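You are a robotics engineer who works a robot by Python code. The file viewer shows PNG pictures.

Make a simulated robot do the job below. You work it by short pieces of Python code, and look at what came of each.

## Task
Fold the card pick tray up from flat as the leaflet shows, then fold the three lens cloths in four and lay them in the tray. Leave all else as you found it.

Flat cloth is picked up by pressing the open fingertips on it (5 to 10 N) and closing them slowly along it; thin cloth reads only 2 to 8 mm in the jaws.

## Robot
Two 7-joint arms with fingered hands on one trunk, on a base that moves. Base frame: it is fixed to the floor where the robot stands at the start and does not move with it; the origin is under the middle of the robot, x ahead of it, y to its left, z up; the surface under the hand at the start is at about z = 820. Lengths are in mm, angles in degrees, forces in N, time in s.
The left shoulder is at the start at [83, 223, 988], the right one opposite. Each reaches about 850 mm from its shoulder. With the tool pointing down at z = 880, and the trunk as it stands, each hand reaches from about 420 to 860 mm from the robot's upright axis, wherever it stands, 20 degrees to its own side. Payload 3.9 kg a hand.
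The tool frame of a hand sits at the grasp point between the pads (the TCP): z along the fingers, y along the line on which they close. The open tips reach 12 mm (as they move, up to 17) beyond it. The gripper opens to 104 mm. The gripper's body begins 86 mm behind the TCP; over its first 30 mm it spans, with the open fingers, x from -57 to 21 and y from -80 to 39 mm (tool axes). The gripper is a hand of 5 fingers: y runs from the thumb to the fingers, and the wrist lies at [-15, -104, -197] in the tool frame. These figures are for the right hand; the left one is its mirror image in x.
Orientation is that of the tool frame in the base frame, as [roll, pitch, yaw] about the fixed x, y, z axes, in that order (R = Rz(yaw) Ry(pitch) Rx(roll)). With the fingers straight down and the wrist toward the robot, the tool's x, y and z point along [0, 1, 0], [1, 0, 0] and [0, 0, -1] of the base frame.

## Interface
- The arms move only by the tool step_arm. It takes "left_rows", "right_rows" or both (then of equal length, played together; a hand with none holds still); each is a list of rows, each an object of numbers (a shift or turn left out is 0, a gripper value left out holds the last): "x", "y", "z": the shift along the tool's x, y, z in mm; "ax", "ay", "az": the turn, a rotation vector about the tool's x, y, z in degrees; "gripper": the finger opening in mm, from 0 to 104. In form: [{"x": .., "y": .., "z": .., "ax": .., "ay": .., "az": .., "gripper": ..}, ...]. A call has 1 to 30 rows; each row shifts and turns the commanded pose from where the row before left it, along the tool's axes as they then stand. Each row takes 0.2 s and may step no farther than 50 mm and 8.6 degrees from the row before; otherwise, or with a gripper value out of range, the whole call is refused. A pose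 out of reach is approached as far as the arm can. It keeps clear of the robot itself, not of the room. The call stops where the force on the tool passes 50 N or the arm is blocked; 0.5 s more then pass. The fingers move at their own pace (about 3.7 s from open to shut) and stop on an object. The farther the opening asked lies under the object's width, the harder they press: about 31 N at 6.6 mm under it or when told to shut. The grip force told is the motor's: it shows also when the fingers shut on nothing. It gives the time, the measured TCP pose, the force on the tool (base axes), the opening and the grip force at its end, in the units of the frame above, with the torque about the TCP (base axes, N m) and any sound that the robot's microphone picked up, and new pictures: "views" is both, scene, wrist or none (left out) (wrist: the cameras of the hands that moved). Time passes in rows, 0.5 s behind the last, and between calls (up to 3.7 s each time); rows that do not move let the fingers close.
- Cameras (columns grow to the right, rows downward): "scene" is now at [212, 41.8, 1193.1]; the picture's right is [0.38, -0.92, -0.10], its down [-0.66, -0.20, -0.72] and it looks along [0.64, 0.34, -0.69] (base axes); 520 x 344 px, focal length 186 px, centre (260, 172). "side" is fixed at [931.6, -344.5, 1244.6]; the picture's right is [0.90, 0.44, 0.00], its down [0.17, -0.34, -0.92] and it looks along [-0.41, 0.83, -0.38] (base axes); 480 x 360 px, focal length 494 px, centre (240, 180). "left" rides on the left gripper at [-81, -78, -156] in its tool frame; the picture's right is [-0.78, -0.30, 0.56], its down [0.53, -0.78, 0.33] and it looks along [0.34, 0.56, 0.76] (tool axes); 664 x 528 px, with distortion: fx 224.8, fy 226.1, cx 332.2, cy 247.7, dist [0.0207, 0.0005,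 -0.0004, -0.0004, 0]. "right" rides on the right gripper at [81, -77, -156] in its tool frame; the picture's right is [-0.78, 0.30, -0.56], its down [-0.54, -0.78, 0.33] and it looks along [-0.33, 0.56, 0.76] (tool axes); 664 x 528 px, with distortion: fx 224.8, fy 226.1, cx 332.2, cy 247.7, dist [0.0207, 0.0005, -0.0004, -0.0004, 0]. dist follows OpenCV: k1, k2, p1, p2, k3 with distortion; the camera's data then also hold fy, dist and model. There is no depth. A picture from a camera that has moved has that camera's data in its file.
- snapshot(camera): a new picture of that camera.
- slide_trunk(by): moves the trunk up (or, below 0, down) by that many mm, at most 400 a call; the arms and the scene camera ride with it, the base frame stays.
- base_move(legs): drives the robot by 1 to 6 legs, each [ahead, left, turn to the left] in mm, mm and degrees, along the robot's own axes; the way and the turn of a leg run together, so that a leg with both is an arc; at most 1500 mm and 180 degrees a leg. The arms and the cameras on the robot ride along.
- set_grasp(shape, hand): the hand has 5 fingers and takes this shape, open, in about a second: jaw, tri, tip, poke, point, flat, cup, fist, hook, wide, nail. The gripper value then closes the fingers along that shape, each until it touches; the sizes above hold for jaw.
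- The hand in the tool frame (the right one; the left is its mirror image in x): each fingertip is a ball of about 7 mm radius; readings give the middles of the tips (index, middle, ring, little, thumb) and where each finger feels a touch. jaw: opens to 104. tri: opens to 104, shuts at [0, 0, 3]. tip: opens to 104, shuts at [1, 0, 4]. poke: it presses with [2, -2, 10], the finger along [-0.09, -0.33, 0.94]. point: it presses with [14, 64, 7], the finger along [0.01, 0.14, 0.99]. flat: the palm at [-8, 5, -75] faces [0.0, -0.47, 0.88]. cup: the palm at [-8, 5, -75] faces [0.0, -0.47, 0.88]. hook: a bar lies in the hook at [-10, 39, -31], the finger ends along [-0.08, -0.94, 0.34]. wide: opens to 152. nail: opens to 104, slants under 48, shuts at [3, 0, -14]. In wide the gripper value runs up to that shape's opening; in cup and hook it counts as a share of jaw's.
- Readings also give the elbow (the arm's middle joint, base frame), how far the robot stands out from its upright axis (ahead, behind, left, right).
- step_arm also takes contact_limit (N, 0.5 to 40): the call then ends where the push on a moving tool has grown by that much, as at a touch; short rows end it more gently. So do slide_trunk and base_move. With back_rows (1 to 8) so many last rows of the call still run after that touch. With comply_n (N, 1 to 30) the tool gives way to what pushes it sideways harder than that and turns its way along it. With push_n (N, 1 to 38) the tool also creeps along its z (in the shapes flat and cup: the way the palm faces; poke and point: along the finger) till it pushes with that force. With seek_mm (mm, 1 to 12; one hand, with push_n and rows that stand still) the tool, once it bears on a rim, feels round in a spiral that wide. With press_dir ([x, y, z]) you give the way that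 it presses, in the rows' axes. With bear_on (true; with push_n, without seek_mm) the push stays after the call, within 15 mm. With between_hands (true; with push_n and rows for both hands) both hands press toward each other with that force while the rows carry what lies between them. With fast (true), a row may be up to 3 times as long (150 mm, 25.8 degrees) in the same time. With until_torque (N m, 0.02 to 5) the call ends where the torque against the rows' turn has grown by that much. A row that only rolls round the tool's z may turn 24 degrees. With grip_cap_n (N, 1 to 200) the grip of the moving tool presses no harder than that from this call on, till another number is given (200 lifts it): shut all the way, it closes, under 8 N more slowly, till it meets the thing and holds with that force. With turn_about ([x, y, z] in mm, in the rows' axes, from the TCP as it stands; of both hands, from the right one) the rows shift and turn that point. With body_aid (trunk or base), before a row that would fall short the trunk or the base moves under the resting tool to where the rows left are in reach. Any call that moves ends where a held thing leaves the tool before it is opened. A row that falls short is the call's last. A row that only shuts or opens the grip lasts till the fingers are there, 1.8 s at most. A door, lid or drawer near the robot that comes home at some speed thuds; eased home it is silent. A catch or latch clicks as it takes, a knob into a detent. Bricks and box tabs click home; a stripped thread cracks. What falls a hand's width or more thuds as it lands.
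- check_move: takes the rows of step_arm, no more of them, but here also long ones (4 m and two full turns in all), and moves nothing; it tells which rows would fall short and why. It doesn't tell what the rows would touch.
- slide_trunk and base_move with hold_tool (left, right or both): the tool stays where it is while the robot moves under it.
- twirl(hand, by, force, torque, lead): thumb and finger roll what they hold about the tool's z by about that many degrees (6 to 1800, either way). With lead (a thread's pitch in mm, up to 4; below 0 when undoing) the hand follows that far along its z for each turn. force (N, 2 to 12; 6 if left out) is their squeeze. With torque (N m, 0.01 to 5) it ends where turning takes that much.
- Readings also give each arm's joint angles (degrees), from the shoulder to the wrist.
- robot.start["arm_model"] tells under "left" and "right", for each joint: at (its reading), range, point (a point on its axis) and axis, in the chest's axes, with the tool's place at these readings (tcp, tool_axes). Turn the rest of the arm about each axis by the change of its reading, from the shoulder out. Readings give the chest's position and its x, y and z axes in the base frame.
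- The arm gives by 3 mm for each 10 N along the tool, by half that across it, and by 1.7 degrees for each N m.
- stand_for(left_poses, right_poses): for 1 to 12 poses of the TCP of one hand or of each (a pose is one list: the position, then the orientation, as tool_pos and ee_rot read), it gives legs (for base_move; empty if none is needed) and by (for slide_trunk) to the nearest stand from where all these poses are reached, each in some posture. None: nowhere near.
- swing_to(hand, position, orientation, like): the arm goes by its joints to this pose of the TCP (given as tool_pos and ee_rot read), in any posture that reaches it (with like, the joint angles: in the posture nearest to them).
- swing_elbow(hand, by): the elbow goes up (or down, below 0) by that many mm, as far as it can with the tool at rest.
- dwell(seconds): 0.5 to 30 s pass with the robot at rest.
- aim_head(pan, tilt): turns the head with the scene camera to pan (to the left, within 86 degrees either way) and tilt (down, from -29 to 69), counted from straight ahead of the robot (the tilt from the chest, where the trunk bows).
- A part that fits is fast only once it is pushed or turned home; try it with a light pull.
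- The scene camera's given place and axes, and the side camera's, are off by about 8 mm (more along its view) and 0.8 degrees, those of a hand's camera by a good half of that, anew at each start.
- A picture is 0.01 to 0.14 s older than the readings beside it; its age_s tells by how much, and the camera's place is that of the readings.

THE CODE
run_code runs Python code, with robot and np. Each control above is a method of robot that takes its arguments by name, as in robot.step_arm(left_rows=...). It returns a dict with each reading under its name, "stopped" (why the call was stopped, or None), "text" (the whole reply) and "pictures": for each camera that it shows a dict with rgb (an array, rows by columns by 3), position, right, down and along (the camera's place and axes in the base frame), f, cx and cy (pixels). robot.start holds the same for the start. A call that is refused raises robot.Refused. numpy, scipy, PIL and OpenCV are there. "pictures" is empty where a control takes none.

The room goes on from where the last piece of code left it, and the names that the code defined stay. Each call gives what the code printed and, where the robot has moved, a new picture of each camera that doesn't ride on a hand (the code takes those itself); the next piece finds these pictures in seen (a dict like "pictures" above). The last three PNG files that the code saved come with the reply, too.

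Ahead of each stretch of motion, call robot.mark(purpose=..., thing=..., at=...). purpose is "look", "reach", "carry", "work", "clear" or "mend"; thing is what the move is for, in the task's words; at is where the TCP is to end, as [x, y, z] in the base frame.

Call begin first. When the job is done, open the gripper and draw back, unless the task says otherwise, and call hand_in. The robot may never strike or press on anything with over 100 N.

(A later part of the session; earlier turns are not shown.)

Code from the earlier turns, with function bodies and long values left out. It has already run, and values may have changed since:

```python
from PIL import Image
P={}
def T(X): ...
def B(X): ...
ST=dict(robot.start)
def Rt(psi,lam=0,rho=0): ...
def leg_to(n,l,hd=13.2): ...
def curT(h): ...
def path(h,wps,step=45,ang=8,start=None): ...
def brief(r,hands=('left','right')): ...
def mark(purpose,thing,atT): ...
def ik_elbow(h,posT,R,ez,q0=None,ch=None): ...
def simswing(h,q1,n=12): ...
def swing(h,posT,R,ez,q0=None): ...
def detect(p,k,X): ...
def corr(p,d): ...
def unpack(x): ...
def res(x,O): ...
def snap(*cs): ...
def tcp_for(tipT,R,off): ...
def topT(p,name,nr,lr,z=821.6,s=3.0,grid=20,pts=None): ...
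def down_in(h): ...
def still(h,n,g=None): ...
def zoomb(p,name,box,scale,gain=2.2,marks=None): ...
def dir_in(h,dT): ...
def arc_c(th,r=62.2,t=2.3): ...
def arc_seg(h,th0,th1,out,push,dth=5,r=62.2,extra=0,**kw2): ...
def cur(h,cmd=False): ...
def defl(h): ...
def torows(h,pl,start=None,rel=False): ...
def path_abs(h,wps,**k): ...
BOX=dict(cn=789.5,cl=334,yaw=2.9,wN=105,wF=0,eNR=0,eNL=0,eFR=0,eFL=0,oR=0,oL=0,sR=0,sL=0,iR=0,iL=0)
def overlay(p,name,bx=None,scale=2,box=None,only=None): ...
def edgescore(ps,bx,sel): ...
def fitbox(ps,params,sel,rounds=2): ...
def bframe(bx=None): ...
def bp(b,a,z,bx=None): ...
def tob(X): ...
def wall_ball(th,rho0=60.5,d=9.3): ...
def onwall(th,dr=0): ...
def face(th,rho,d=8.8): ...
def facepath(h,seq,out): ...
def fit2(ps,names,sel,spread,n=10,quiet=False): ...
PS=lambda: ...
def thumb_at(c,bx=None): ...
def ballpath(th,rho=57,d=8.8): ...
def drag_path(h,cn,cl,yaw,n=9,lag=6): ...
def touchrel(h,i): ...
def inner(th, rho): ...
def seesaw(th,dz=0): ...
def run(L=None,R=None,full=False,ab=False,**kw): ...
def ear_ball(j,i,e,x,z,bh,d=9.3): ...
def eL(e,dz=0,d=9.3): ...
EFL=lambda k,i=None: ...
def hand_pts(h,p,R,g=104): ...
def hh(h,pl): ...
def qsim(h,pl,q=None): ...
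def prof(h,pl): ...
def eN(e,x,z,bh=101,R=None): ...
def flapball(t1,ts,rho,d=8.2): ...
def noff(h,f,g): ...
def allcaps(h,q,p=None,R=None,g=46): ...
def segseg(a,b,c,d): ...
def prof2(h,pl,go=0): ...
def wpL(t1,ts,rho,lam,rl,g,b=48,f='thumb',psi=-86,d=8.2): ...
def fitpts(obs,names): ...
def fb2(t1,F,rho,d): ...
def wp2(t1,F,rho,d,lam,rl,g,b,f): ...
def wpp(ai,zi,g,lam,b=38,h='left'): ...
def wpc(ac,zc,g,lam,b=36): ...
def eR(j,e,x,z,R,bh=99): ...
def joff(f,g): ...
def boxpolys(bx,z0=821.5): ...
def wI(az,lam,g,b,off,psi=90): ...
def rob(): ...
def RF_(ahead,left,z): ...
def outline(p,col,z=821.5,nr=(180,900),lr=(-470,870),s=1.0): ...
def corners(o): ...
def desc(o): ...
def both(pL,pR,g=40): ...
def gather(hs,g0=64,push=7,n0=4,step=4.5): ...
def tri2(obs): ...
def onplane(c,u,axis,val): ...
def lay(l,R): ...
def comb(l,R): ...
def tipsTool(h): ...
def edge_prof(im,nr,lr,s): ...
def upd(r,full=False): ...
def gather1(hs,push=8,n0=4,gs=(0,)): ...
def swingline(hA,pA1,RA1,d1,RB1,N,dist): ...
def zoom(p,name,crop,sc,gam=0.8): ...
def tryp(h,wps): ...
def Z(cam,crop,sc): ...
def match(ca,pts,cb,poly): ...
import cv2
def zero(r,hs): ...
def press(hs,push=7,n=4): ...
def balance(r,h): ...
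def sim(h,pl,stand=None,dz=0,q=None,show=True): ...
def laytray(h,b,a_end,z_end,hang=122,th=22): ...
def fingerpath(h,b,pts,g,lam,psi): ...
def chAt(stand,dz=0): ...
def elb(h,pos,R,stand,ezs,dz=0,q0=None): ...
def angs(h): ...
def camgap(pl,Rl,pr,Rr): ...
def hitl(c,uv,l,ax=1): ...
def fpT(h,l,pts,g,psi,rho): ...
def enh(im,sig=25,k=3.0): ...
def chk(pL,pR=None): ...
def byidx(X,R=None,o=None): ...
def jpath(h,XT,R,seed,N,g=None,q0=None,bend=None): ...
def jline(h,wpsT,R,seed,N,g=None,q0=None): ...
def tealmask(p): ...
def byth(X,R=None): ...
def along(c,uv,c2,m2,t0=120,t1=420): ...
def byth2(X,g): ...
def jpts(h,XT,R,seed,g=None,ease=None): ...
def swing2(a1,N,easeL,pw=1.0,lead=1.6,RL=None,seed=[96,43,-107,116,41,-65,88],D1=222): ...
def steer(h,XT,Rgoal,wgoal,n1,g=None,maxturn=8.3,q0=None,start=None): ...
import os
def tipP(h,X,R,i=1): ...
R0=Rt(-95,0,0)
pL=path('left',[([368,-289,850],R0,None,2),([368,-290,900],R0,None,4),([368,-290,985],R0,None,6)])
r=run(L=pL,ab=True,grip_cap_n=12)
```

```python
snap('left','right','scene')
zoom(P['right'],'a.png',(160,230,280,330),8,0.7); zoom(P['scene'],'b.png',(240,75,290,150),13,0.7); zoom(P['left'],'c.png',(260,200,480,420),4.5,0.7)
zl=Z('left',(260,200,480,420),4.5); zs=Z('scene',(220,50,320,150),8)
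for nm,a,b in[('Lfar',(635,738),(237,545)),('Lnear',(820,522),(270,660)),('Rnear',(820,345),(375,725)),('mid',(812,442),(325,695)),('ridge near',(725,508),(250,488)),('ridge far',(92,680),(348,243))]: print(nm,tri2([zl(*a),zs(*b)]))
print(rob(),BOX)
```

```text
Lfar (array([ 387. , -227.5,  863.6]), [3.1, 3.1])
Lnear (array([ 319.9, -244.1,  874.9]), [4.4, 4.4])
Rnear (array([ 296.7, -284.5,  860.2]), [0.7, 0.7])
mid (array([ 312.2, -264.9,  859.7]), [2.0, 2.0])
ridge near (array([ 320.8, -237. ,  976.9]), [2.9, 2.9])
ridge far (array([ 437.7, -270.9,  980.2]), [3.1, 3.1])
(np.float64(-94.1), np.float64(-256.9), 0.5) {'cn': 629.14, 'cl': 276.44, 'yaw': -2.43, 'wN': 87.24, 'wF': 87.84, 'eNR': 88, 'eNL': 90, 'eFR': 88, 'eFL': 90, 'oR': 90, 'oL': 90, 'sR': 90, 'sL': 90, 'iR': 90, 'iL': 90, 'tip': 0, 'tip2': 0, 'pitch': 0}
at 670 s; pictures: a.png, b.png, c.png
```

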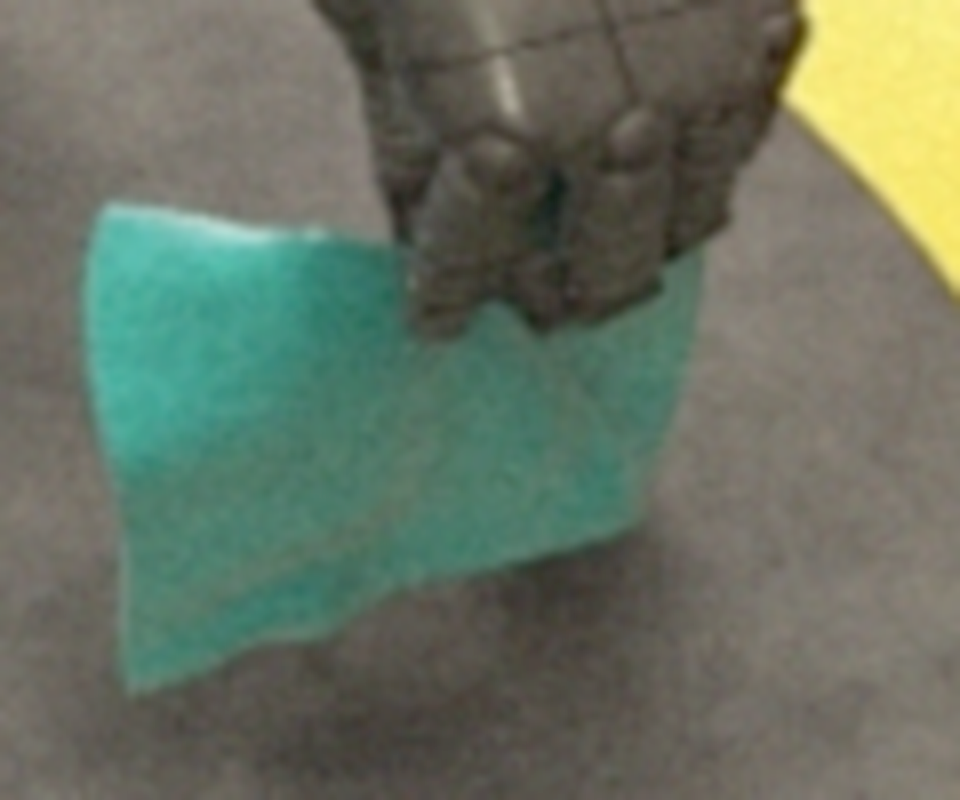

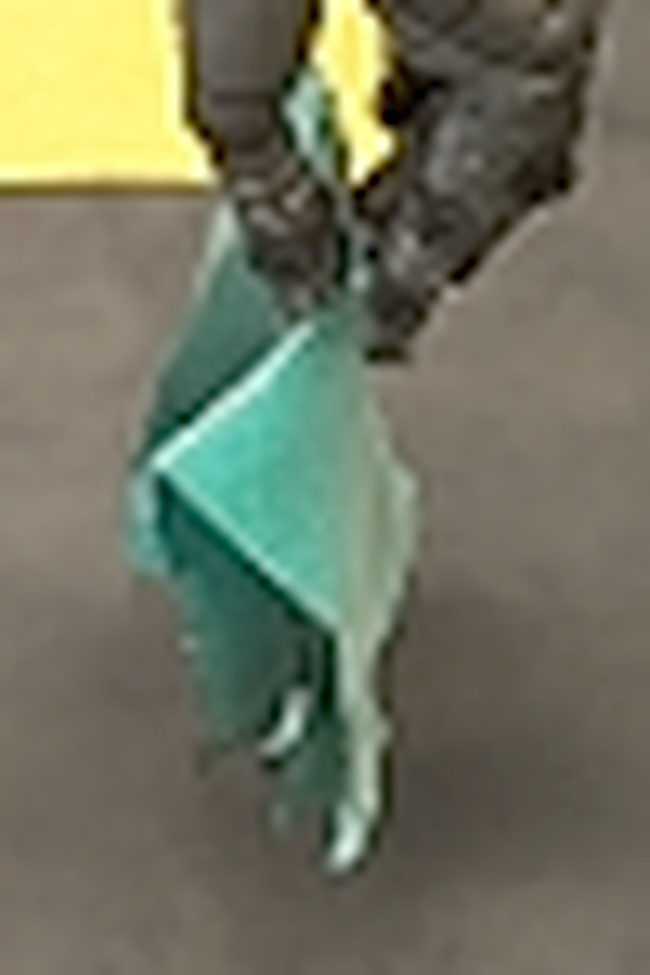

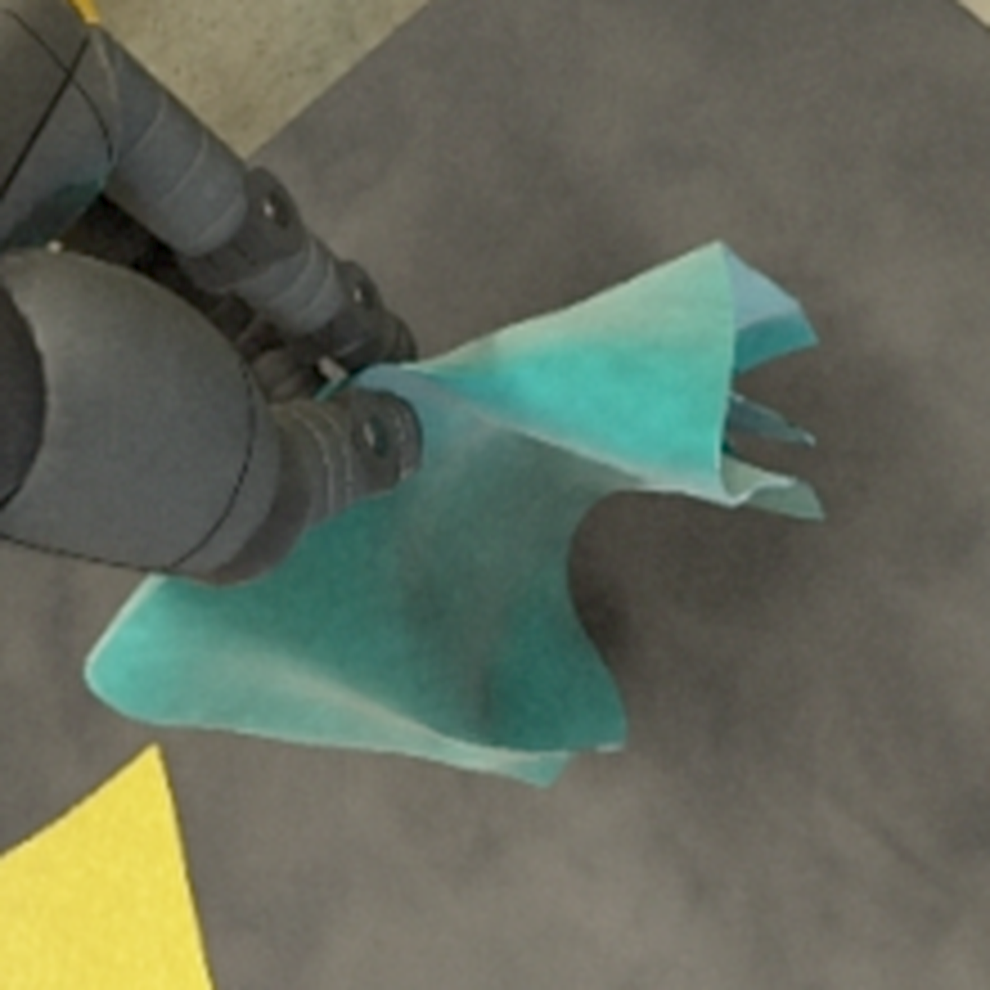

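```python
psi=-90+BOX['yaw']
pUp=path('left',[([385,-310,1250],Rt(psi,0,0),None)]); q=prof('left',pUp); chk(pUp)
print(leg_to(96,400,13.2))
```

```text
124f 153f 182f 209f 229u 248u [116, 11, -87, 60, 132, -80, -39]
ok
[193.0, 656.1, -0.5]
at 670 s; pictures: scene, side
```

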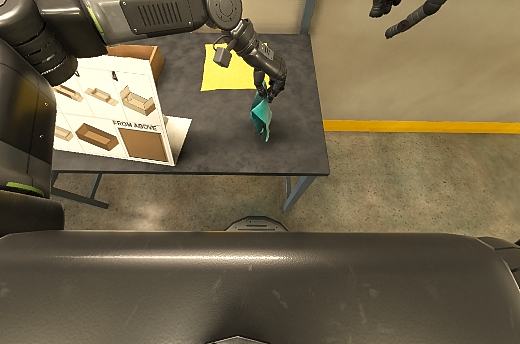

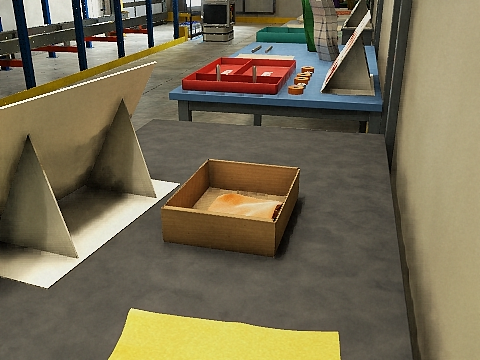

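```python
WT=[(25,300,0),(30,215,0),(38,180,-2),(55,156,-5),(58,142,-7),(43,126,-9),(25,108,-11),(5,88,-13),(-15,68,-14),(-36,50,-15),(-55,35,-16)]
plT=[(B(bp(-5,a,z)),Rt(psi,lam,0),None) for a,z,lam in WT]
for st in((96,400),(96,350),(96,300),(96,250),(110,300)):
    sim('left',plT,st,q=q)
```

```text
left (96, 400) 197c 131c 112c 102c 97c 93c 90c 71f 39f 6f!9 -4f!28 [77, -22, -90, 20, 97, -63, -54] elbow [398.0, 481.0, 1133.0]
left (96, 350) 197c 131c 112c 102c 97c 93c 90c 79f 56f 30f 4f [81, -18, -105, 26, 114, -63, -55] elbow [411.0, 454.0, 1147.0]
left (96, 300) 195u 131c 112c 102c 97c 93c 90c 79f 60f 40f 22f [83, -6, -106, 43, 112, -59, -51] elbow [431.0, 472.0, 1157.0]
left (96, 250) 182u 131c 112c 102c 97c 93c 90c 75f 58f 42f 28f [84, 4, -105, 53, 111, -58, -50] elbow [435.0, 474.0, 1162.0]
left (110, 300) 197c 131c 112c 102c 97c 93c 90c 89f 71f 53f 36f [84, -3, -107, 50, 111, -57, -46] elbow [448.0, 486.0, 1162.0]
at 670 s; pictures: none, as the robot has not moved
```

```python
for st,dz in(((96,200),0),((96,150),0),((96,250),45),((96,200),45),((96,150),45)):
    sim('left',plT,st,dz,q=q)
plT2=[(B(bp(-5,a,z)),Rt(psi,lam*0.5,0),None) for a,z,lam in WT]
for st,dz in(((96,250),0),((96,200),0),((96,250),45)): sim('left',plT2,st,dz,q=q)
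print('proven'); plP=[(B(bp(5,a,z)),Rt(psi,lam,0),None) for a,z,lam in[(-35,194,10),(-74,141,15),(-33,112,21),(4,67,22),(28,32,22)]]; sim('left',plP,(96,400),q=q)
```

```text
left (96, 200) 169u 131c 112c 102c 97c 93c 82f 67f 52f 38f 27f [84, 12, -105, 60, 110, -58, -51] elbow [432.0, 470.0, 1165.0]
left (96, 150) 158u 123f 108f 102c 96f 84f 71f 57f 43f 32f 23f [84, 19, -104, 64, 109, -59, -54] elbow [423.0, 460.0, 1166.0]
left (96, 250) 197c 131c 112c 102c 97c 93c 90c 81f 65f 49f 35f [79, 1, -106, 47, 110, -56, -54] elbow [430.0, 461.0, 1179.0]
left (96, 200) 194u 131c 112c 102c 97c 93c 90f 75f 61f 48f 38f [80, 9, -106, 55, 109, -56, -55] elbow [429.0, 457.0, 1183.0]
left (96, 150) 183u 131c 112c 102c 97c 93c 81f 68f 55f 44f 37f [80, 17, -105, 60, 109, -56, -57] elbow [422.0, 448.0, 1185.0]
left (96, 250) 182u 131c 111c 100c 94c 90c 87c 76f 59f 43f 28f [82, 8, -102, 56, 114, -55, -55] elbow [432.0, 501.0, 1151.0]
left (96, 200) 169u 131c 111c 100c 94c 90c 82f 66f 50f 35f 23f [82, 16, -101, 62, 114, -55, -57] elbow [426.0, 493.0, 1152.0]
left (96, 250) 197c 131c 111c 100c 94c 90c 87c 80f 63f 46f 30f [77, 6, -102, 50, 114, -53, -59] elbow [427.0, 487.0, 1168.0]
proven
left (96, 400) 119f 68f 93f 112c 126f [67, 5, -82, 41, 131, -54, -85] elbow [411.0, 632.0, 1077.0]
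at 670 s; pictures: none, as the robot has not moved
```

```python
mark('carry','teal lens cloth to the tray',[575,260,1250])
pUp=path('left',[([388,-250,1250],Rt(psi,0,0),None,8)]); prof('left',pUp)
if chk(pUp):
    r=run(L=pUp)
    print('lowest parts',T(ST['left_elbow']),T(ST['right_elbow']),curT('right'))
    r=robot.base_move(legs=[leg_to(96,235,13.2)]); upd(r); print(r['time'],r['stopped'],rob(),curT('left'),ST['left_joint angles'])
    snap('left','right','scene','side')
    Image.fromarray(np.hstack([P['left']['rgb'],P['right']['rgb']])).save('a.png')
    Image.fromarray(P['side']['rgb']).resize((960,720),Image.LANCZOS).save('b.png')
```

```text
115f 135f 157f 178f 199f 220f 237u 251u [116, 19, -87, 64, 132, -82, -41]
ok
t 671.9 stopped: None {'stops so far': '2, the hardest at 83 N'}
  left TCP [ 389.2 -250.5 1250.4] F [ 0.9 -0.3 -0.5] w 0.0 gf 12.3 idx [-224.2 -541.   423.9] thumb [-218.1 -526.8  425.1] touch [] q [116, 19, -88, 64, 133, -82, -42] clr (253, 'upper')
lowest parts [ 205.9   54.4 1343. ] [  14.2 -789.1 1263. ] [ 340.7 -480.2 1190.7]
675.5 None (np.float64(99.0), np.float64(231.0), -0.09999999999999964) [ 579.5  238.2 1249.6] [116.0, 18.7, -87.6, 64.1, 132.7, -81.8, -41.4]
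at 676 s; pictures: scene, side, a.png, b.png
```

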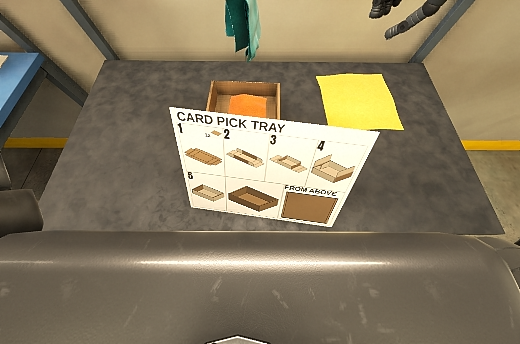

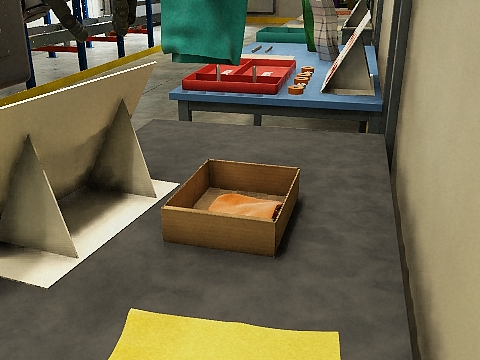

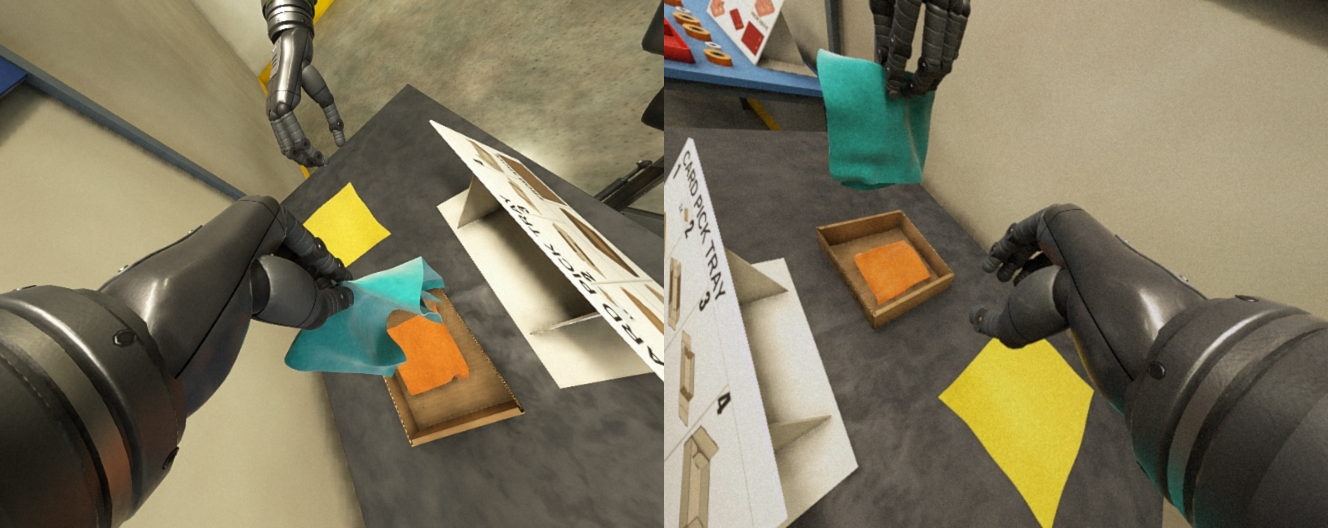

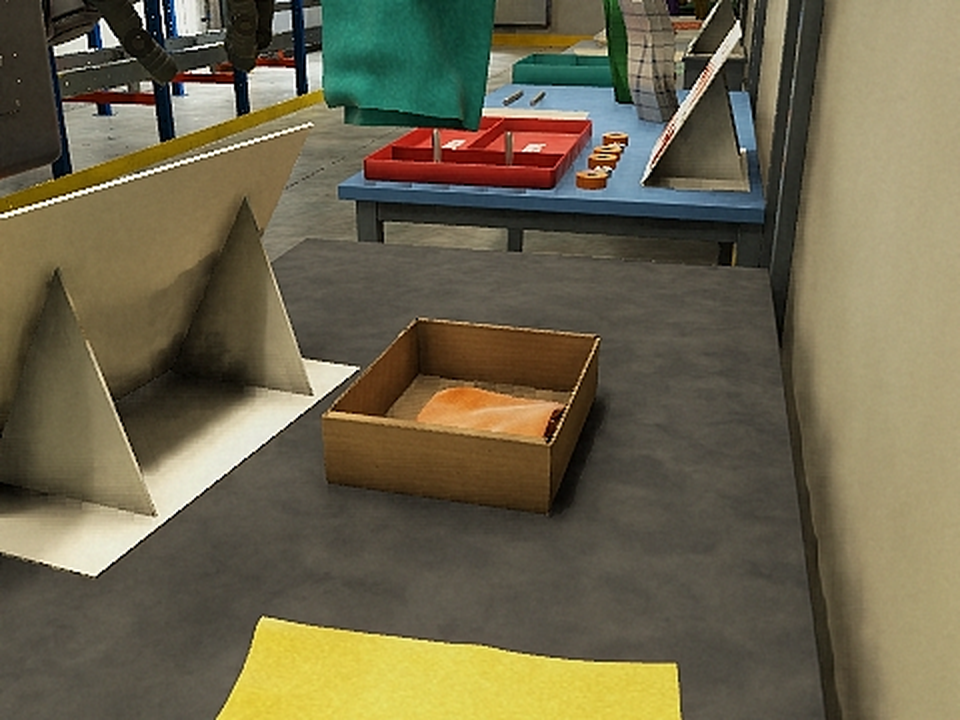

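```python
topT(P['left'],'l.png',(490,770),(110,440),887,2.6); topT(P['right'],'r.png',(490,770),(110,440),887,2.6)
ims=[]
for f in('l.png','r.png'):
    im=np.array(Image.open(f)); os.remove(f)
    pts=[bp(b,a,0) for b,a in[(-98,-119),(98,-119),(98,119),(-98,119)]]
    for x in pts: cv2.circle(im,(int((440-x[1])*2.6),int((770-x[0])*2.6)),4,(0,0,255),2)
    ims.append(im)
Image.fromarray(np.hstack(ims)).save('a.png')
topT(P['right'],'b.png',(520,740),(150,400),830,4)
sim('left',plT)
```

```text
left None 180u 131c 112c 102c 97c 93c 90c 75f 59f 44f 31f [85, 7, -106, 56, 111, -58, -50] elbow [437.0, 474.0, 1166.0]
at 676 s; pictures: a.png, b.png
```

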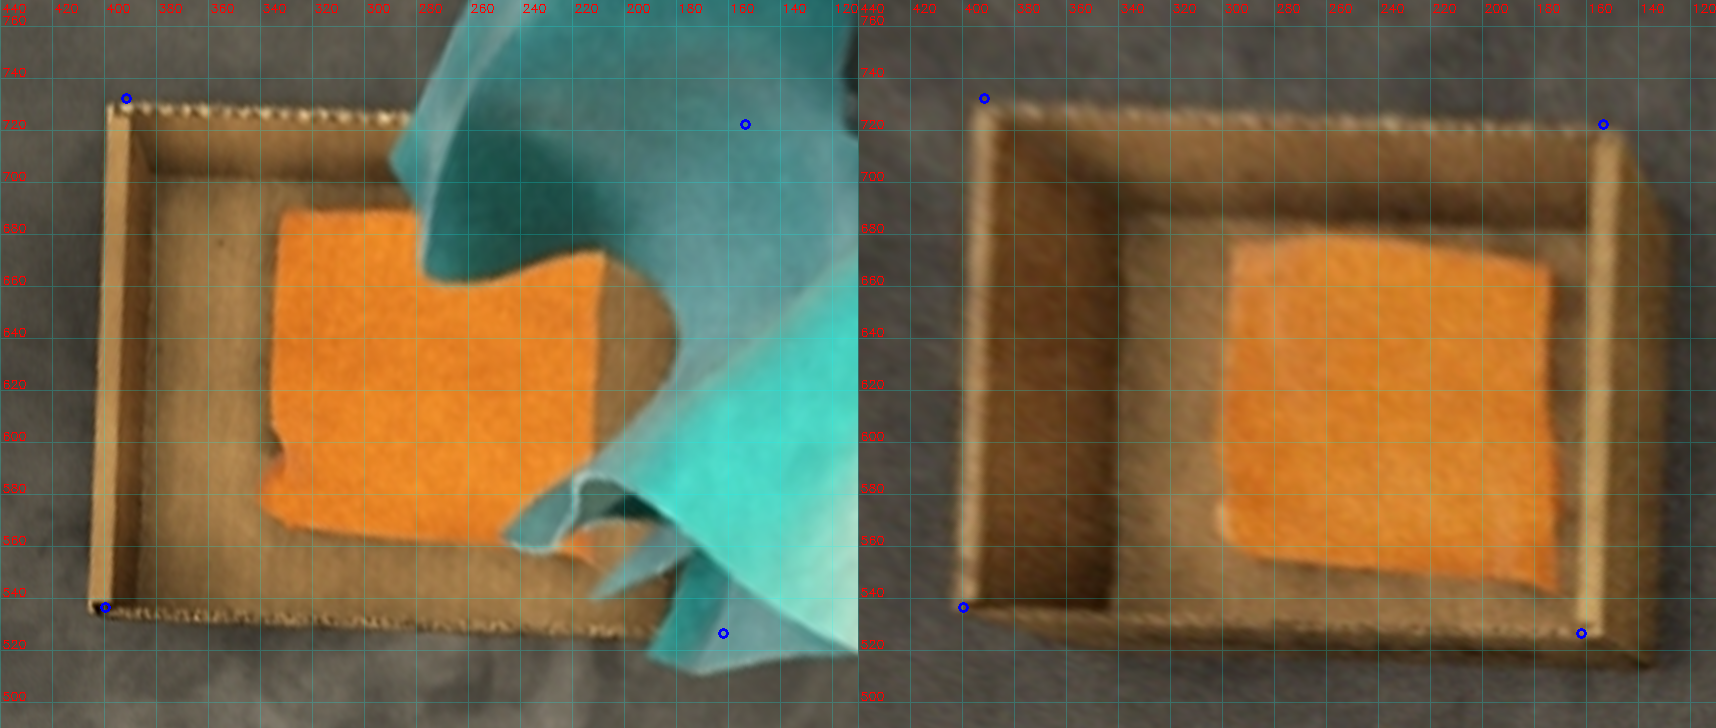

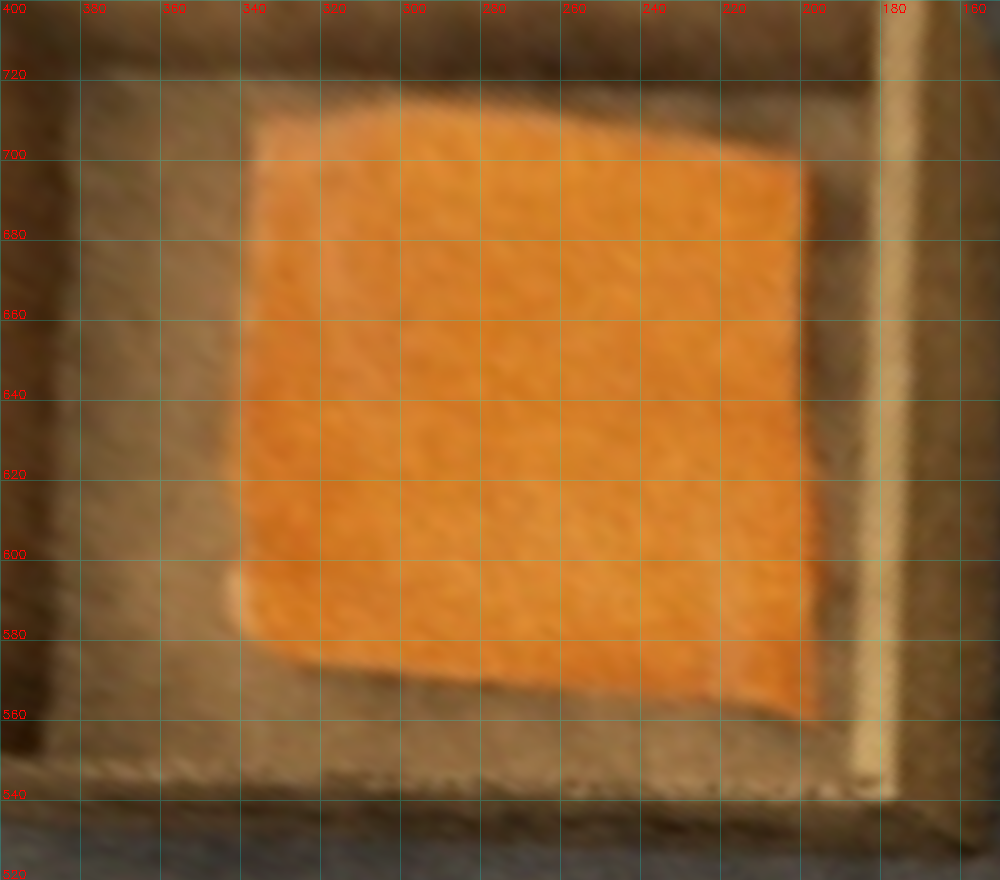

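```python
def trp(a,z,lam,b=-7,g=None,n=1): return (bp(b,a,z),Rt(psi,lam,0),g,n)
pL=path('left',[trp(15,330,0,-12),trp(30,215,0),trp(38,180,-2,n=2),trp(54,158,-5,n=2),trp(58,145,-7,n=2)]); prof('left',pL)
if chk(pL):
    mark('carry','teal lens cloth into the tray',bp(-7,-55,35))
    r=run(L=pL); print(T(ST['left_elbow']))
    pL2=path('left',[trp(*w,n=2) for w in[(44,128,-9),(26,110,-11),(6,90,-13),(-14,70,-14),(-35,52,-15),(-53,37,-16)]]); prof('left',pL2)
    snap('left','right','scene','side')
    zoom(P['left'],'a.png',(250,180,560,490),3.3,0.7); zoom(P['side'],'b.png',(140,90,330,270),5.5,0.7); zoom(P['right'],'c.png',(130,170,330,350),5,0.7)
```

```text
199u 193u 187u 180u 156c 129c 119c 109c 104c 100c 98c 95c [93, 30, -99, 72, 119, -64, -57]
ok
t 681.0 stopped: None {'stops so far': '2, the hardest at 83 N'}
  left TCP [623.1 333.2 966.4] F [ 0.6 -0.4 -0.2] w 0.0 gf 12.2 idx [-15.3  52.8 139.4] thumb [ -9.2  66.7 142.4] touch [] q [92, 30, -98, 73, 118, -65, -56] clr (94, 'cam')
[ 406.5  603.1 1211. ]
92c 91c 89c 88c 83f 75f 67f 59f 52f 44f 38f 32f [85, 7, -105, 58, 110, -58, -49]
at 681 s; pictures: scene, side, a.png, b.png, c.png
```

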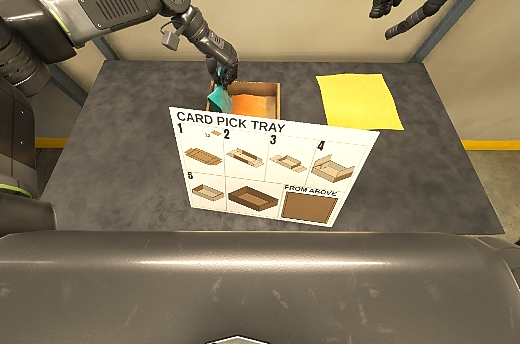

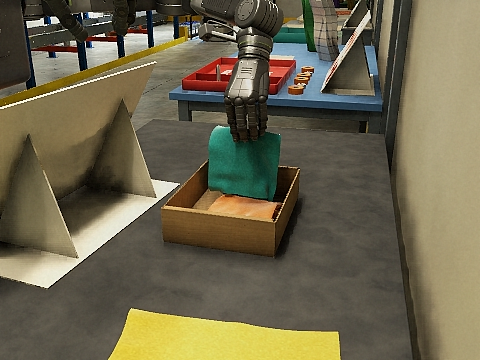

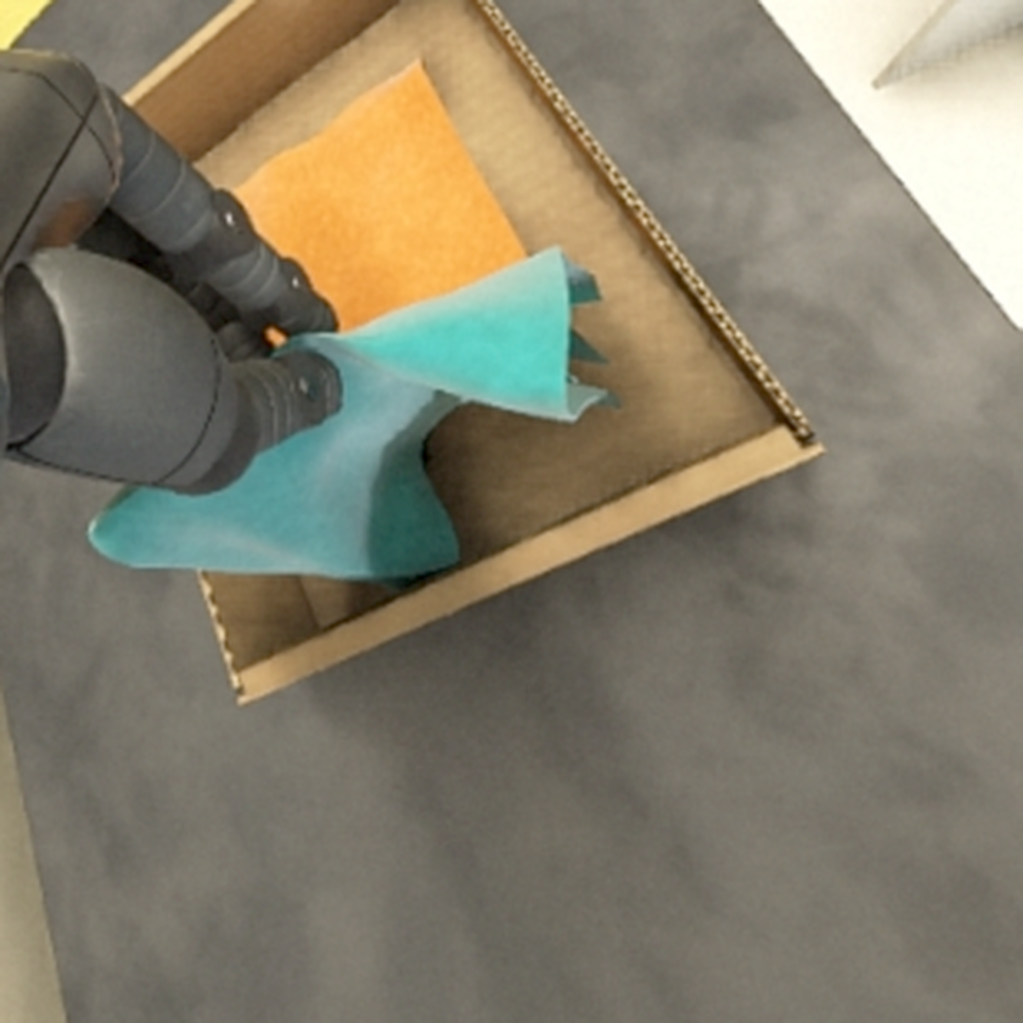

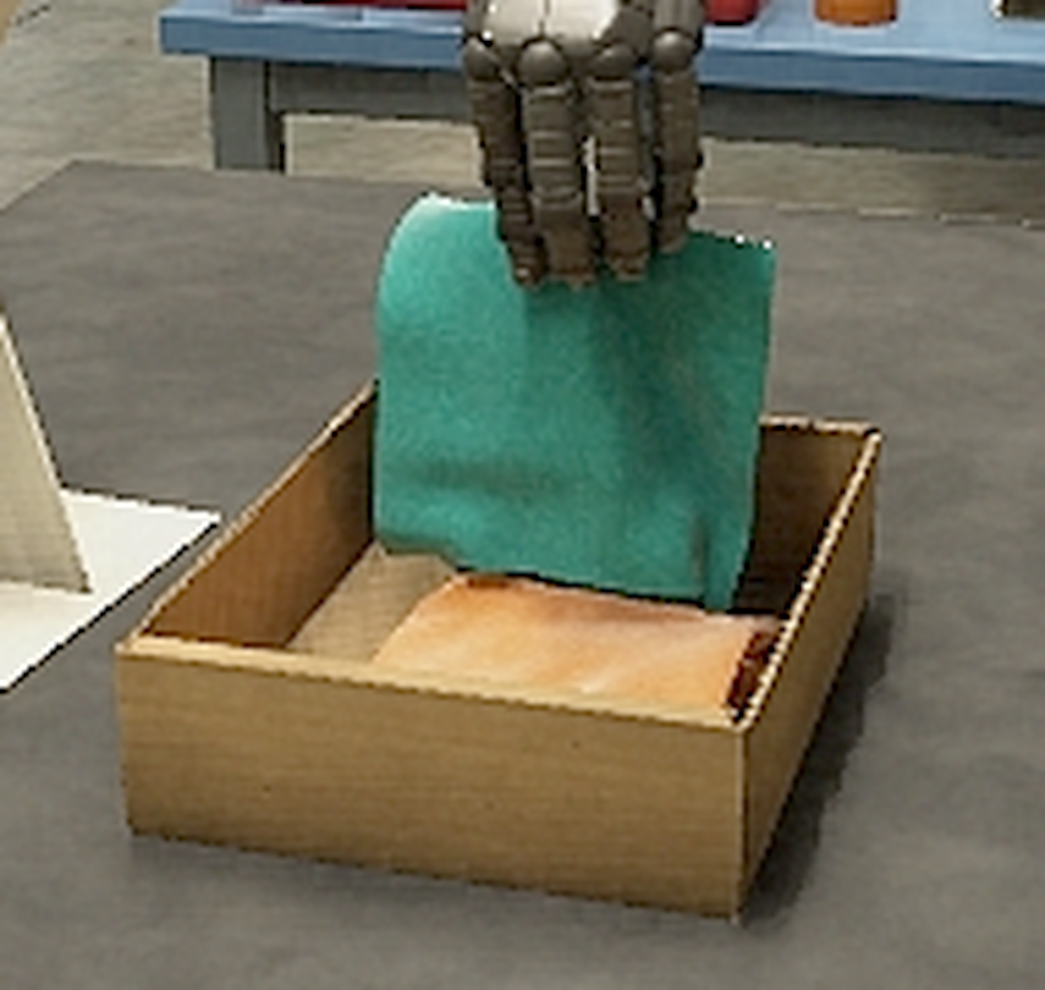

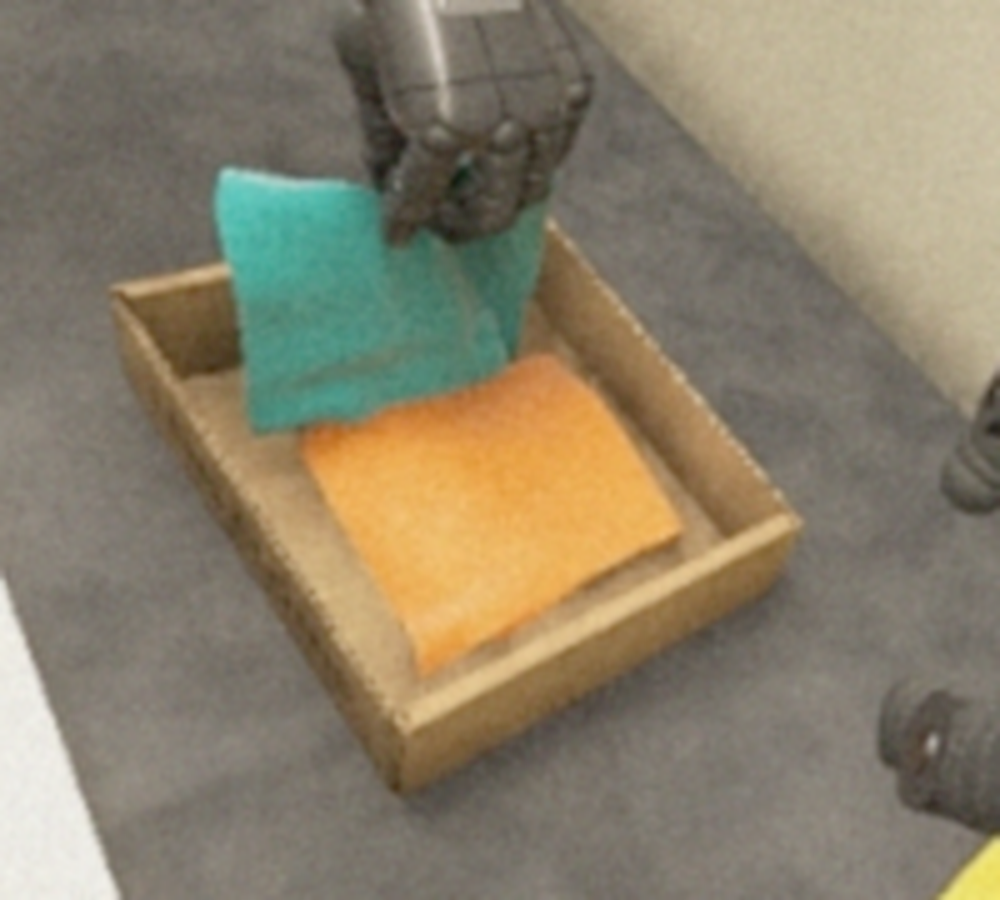

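```python
r=run(L=pL2[:8]); print(T(ST['left_elbow'])); prof('left',pL2[8:])
snap('left','right','scene','side')
zoom(P['left'],'a.png',(250,180,560,490),3.3,0.7); zoom(P['side'],'b.png',(140,90,330,270),5.5,0.7); zoom(P['right'],'c.png',(130,170,330,350),5,0.7)
```

```text
t 684.2 stopped: None {'stops so far': '2, the hardest at 83 N'}
  left TCP [621.7 262.7 892.1] F [ 0.9 -0.  -0.1] w 0.0 gf 12.0 idx [-13.6 -17.1  64.7] thumb [-7.5 -3.6 69.2] touch [] q [87, 16, -103, 65, 111, -59, -50] clr (60, 'fore')
[ 431.1  528.5 1183. ]
52f 44f 38f 32f [84, 8, -105, 58, 109, -58, -49]
at 684 s; pictures: scene, side, a.png, b.png, c.png
```

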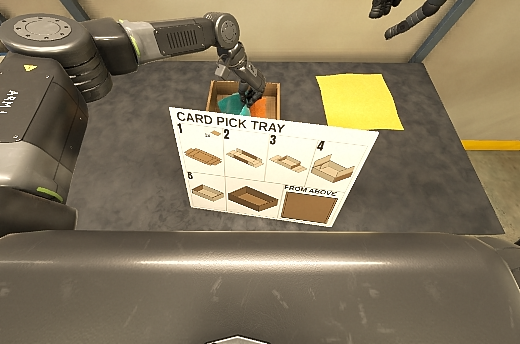

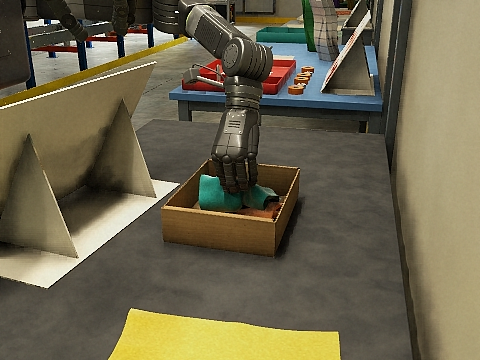

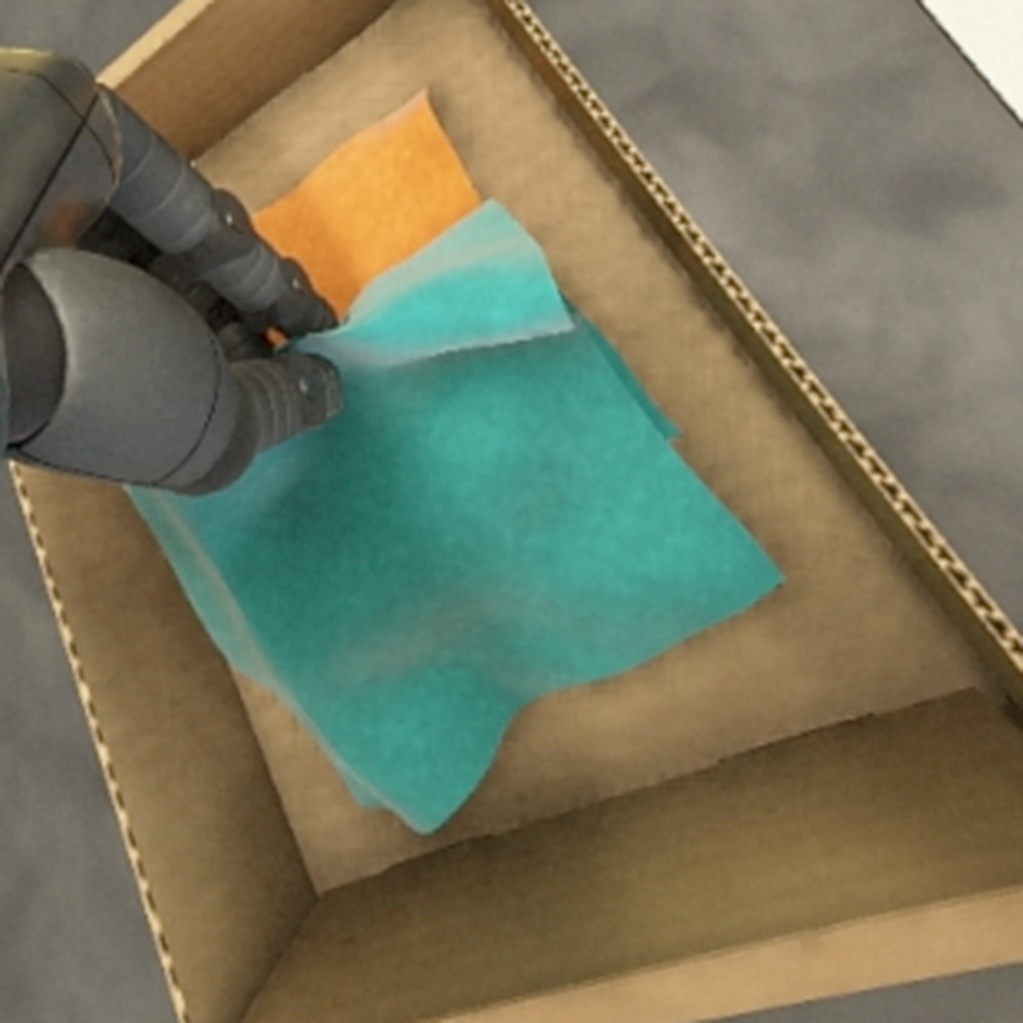

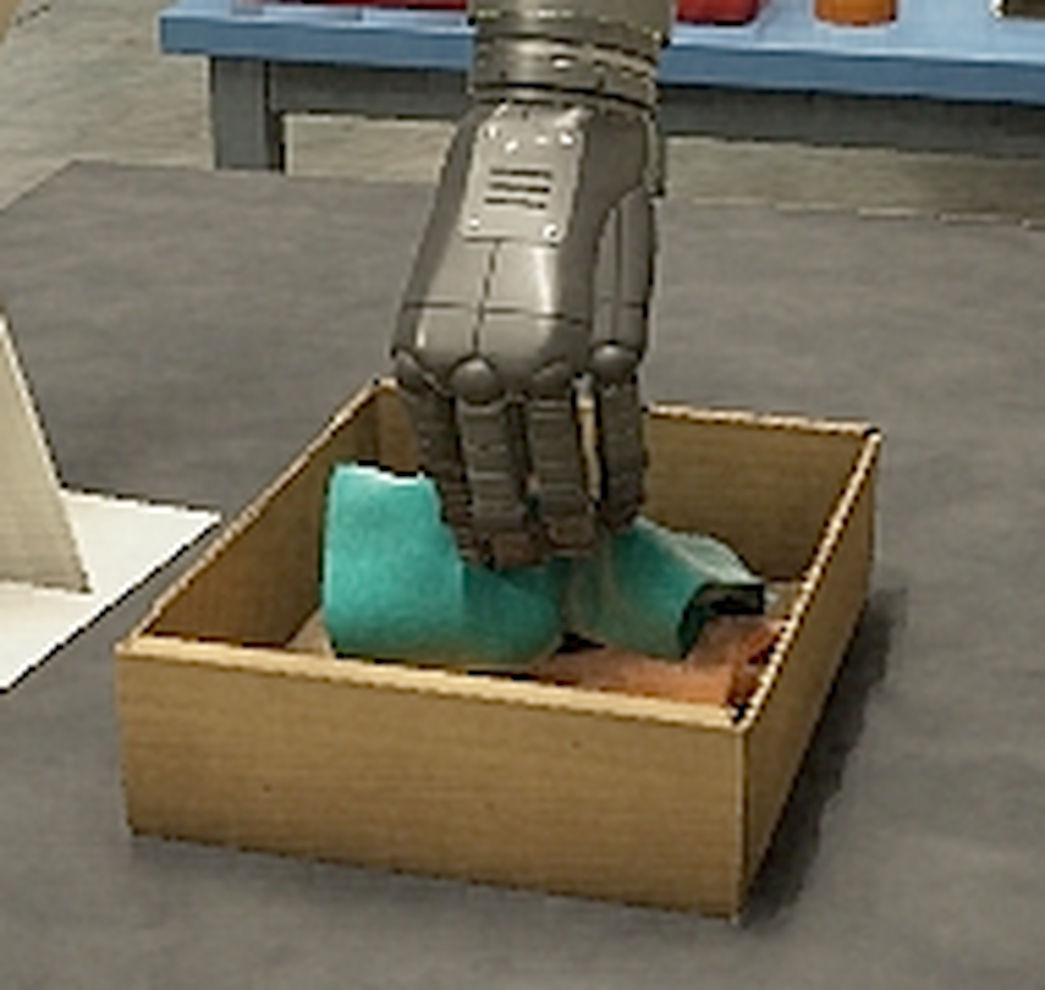

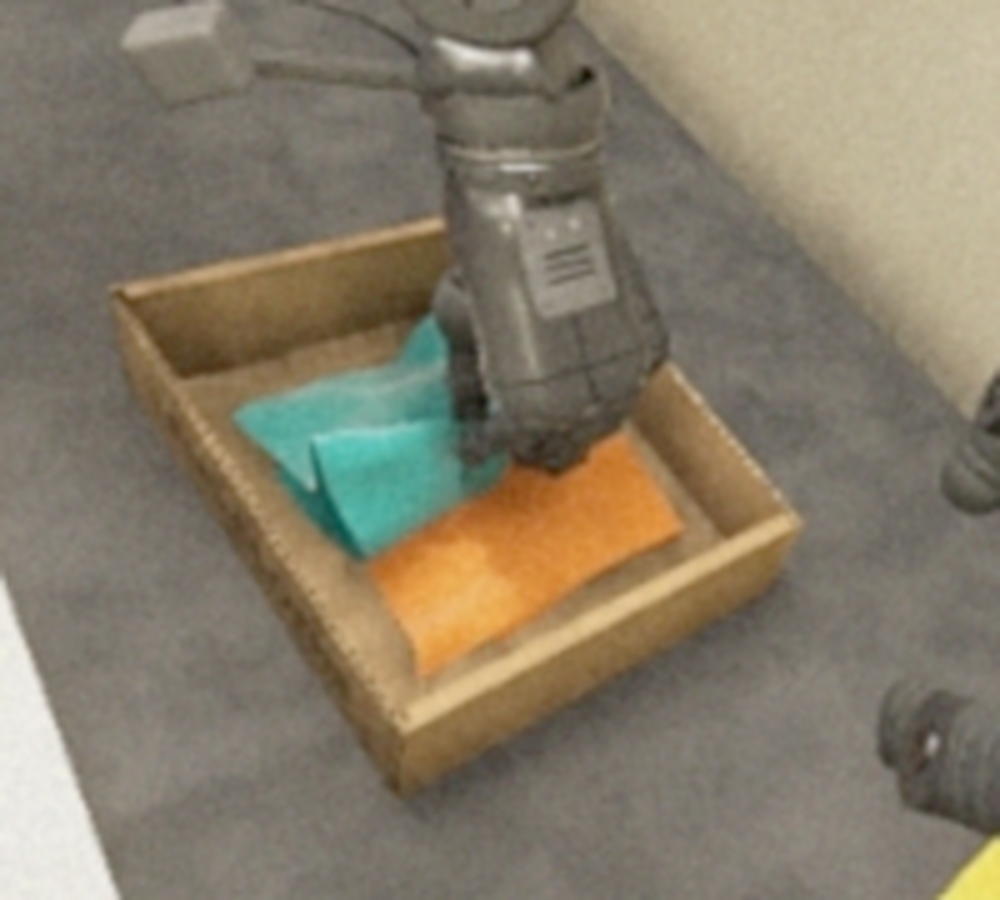

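```python
pL=path('left',[trp(*w,n=2) for w in[(-38,60,-14),(-55,50,-14),(-65,38,-14)]]); prof('left',pL)
if chk(pL):
    r=run(L=pL,contact_limit=8); print(T(ST['left_elbow']))
    snap('left','right','scene','side')
    zoom(P['left'],'a.png',(250,200,580,528),3.1,0.7); zoom(P['side'],'b.png',(140,90,330,270),5.5,0.7); zoom(P['right'],'c.png',(130,170,330,350),5,0.7)
```

```text
54f 48f 43f 38f 33f 29f [84, 7, -104, 57, 110, -57, -49]
ok
t 687.1 stopped: None {'stops so far': '2, the hardest at 83 N'}
  left TCP [619.4 211.8 858.8] F [ 1.  -0.3 -0.4] w 0.0 gf 11.9 idx [-13.8 -68.   31.4] thumb [ -7.7 -54.4  36. ] touch [] q [84, 7, -104, 56, 110, -57, -49] clr (28, 'fore')
[ 436.4  476.9 1162. ]
at 687 s; pictures: scene, side, a.png, b.png, c.png
```

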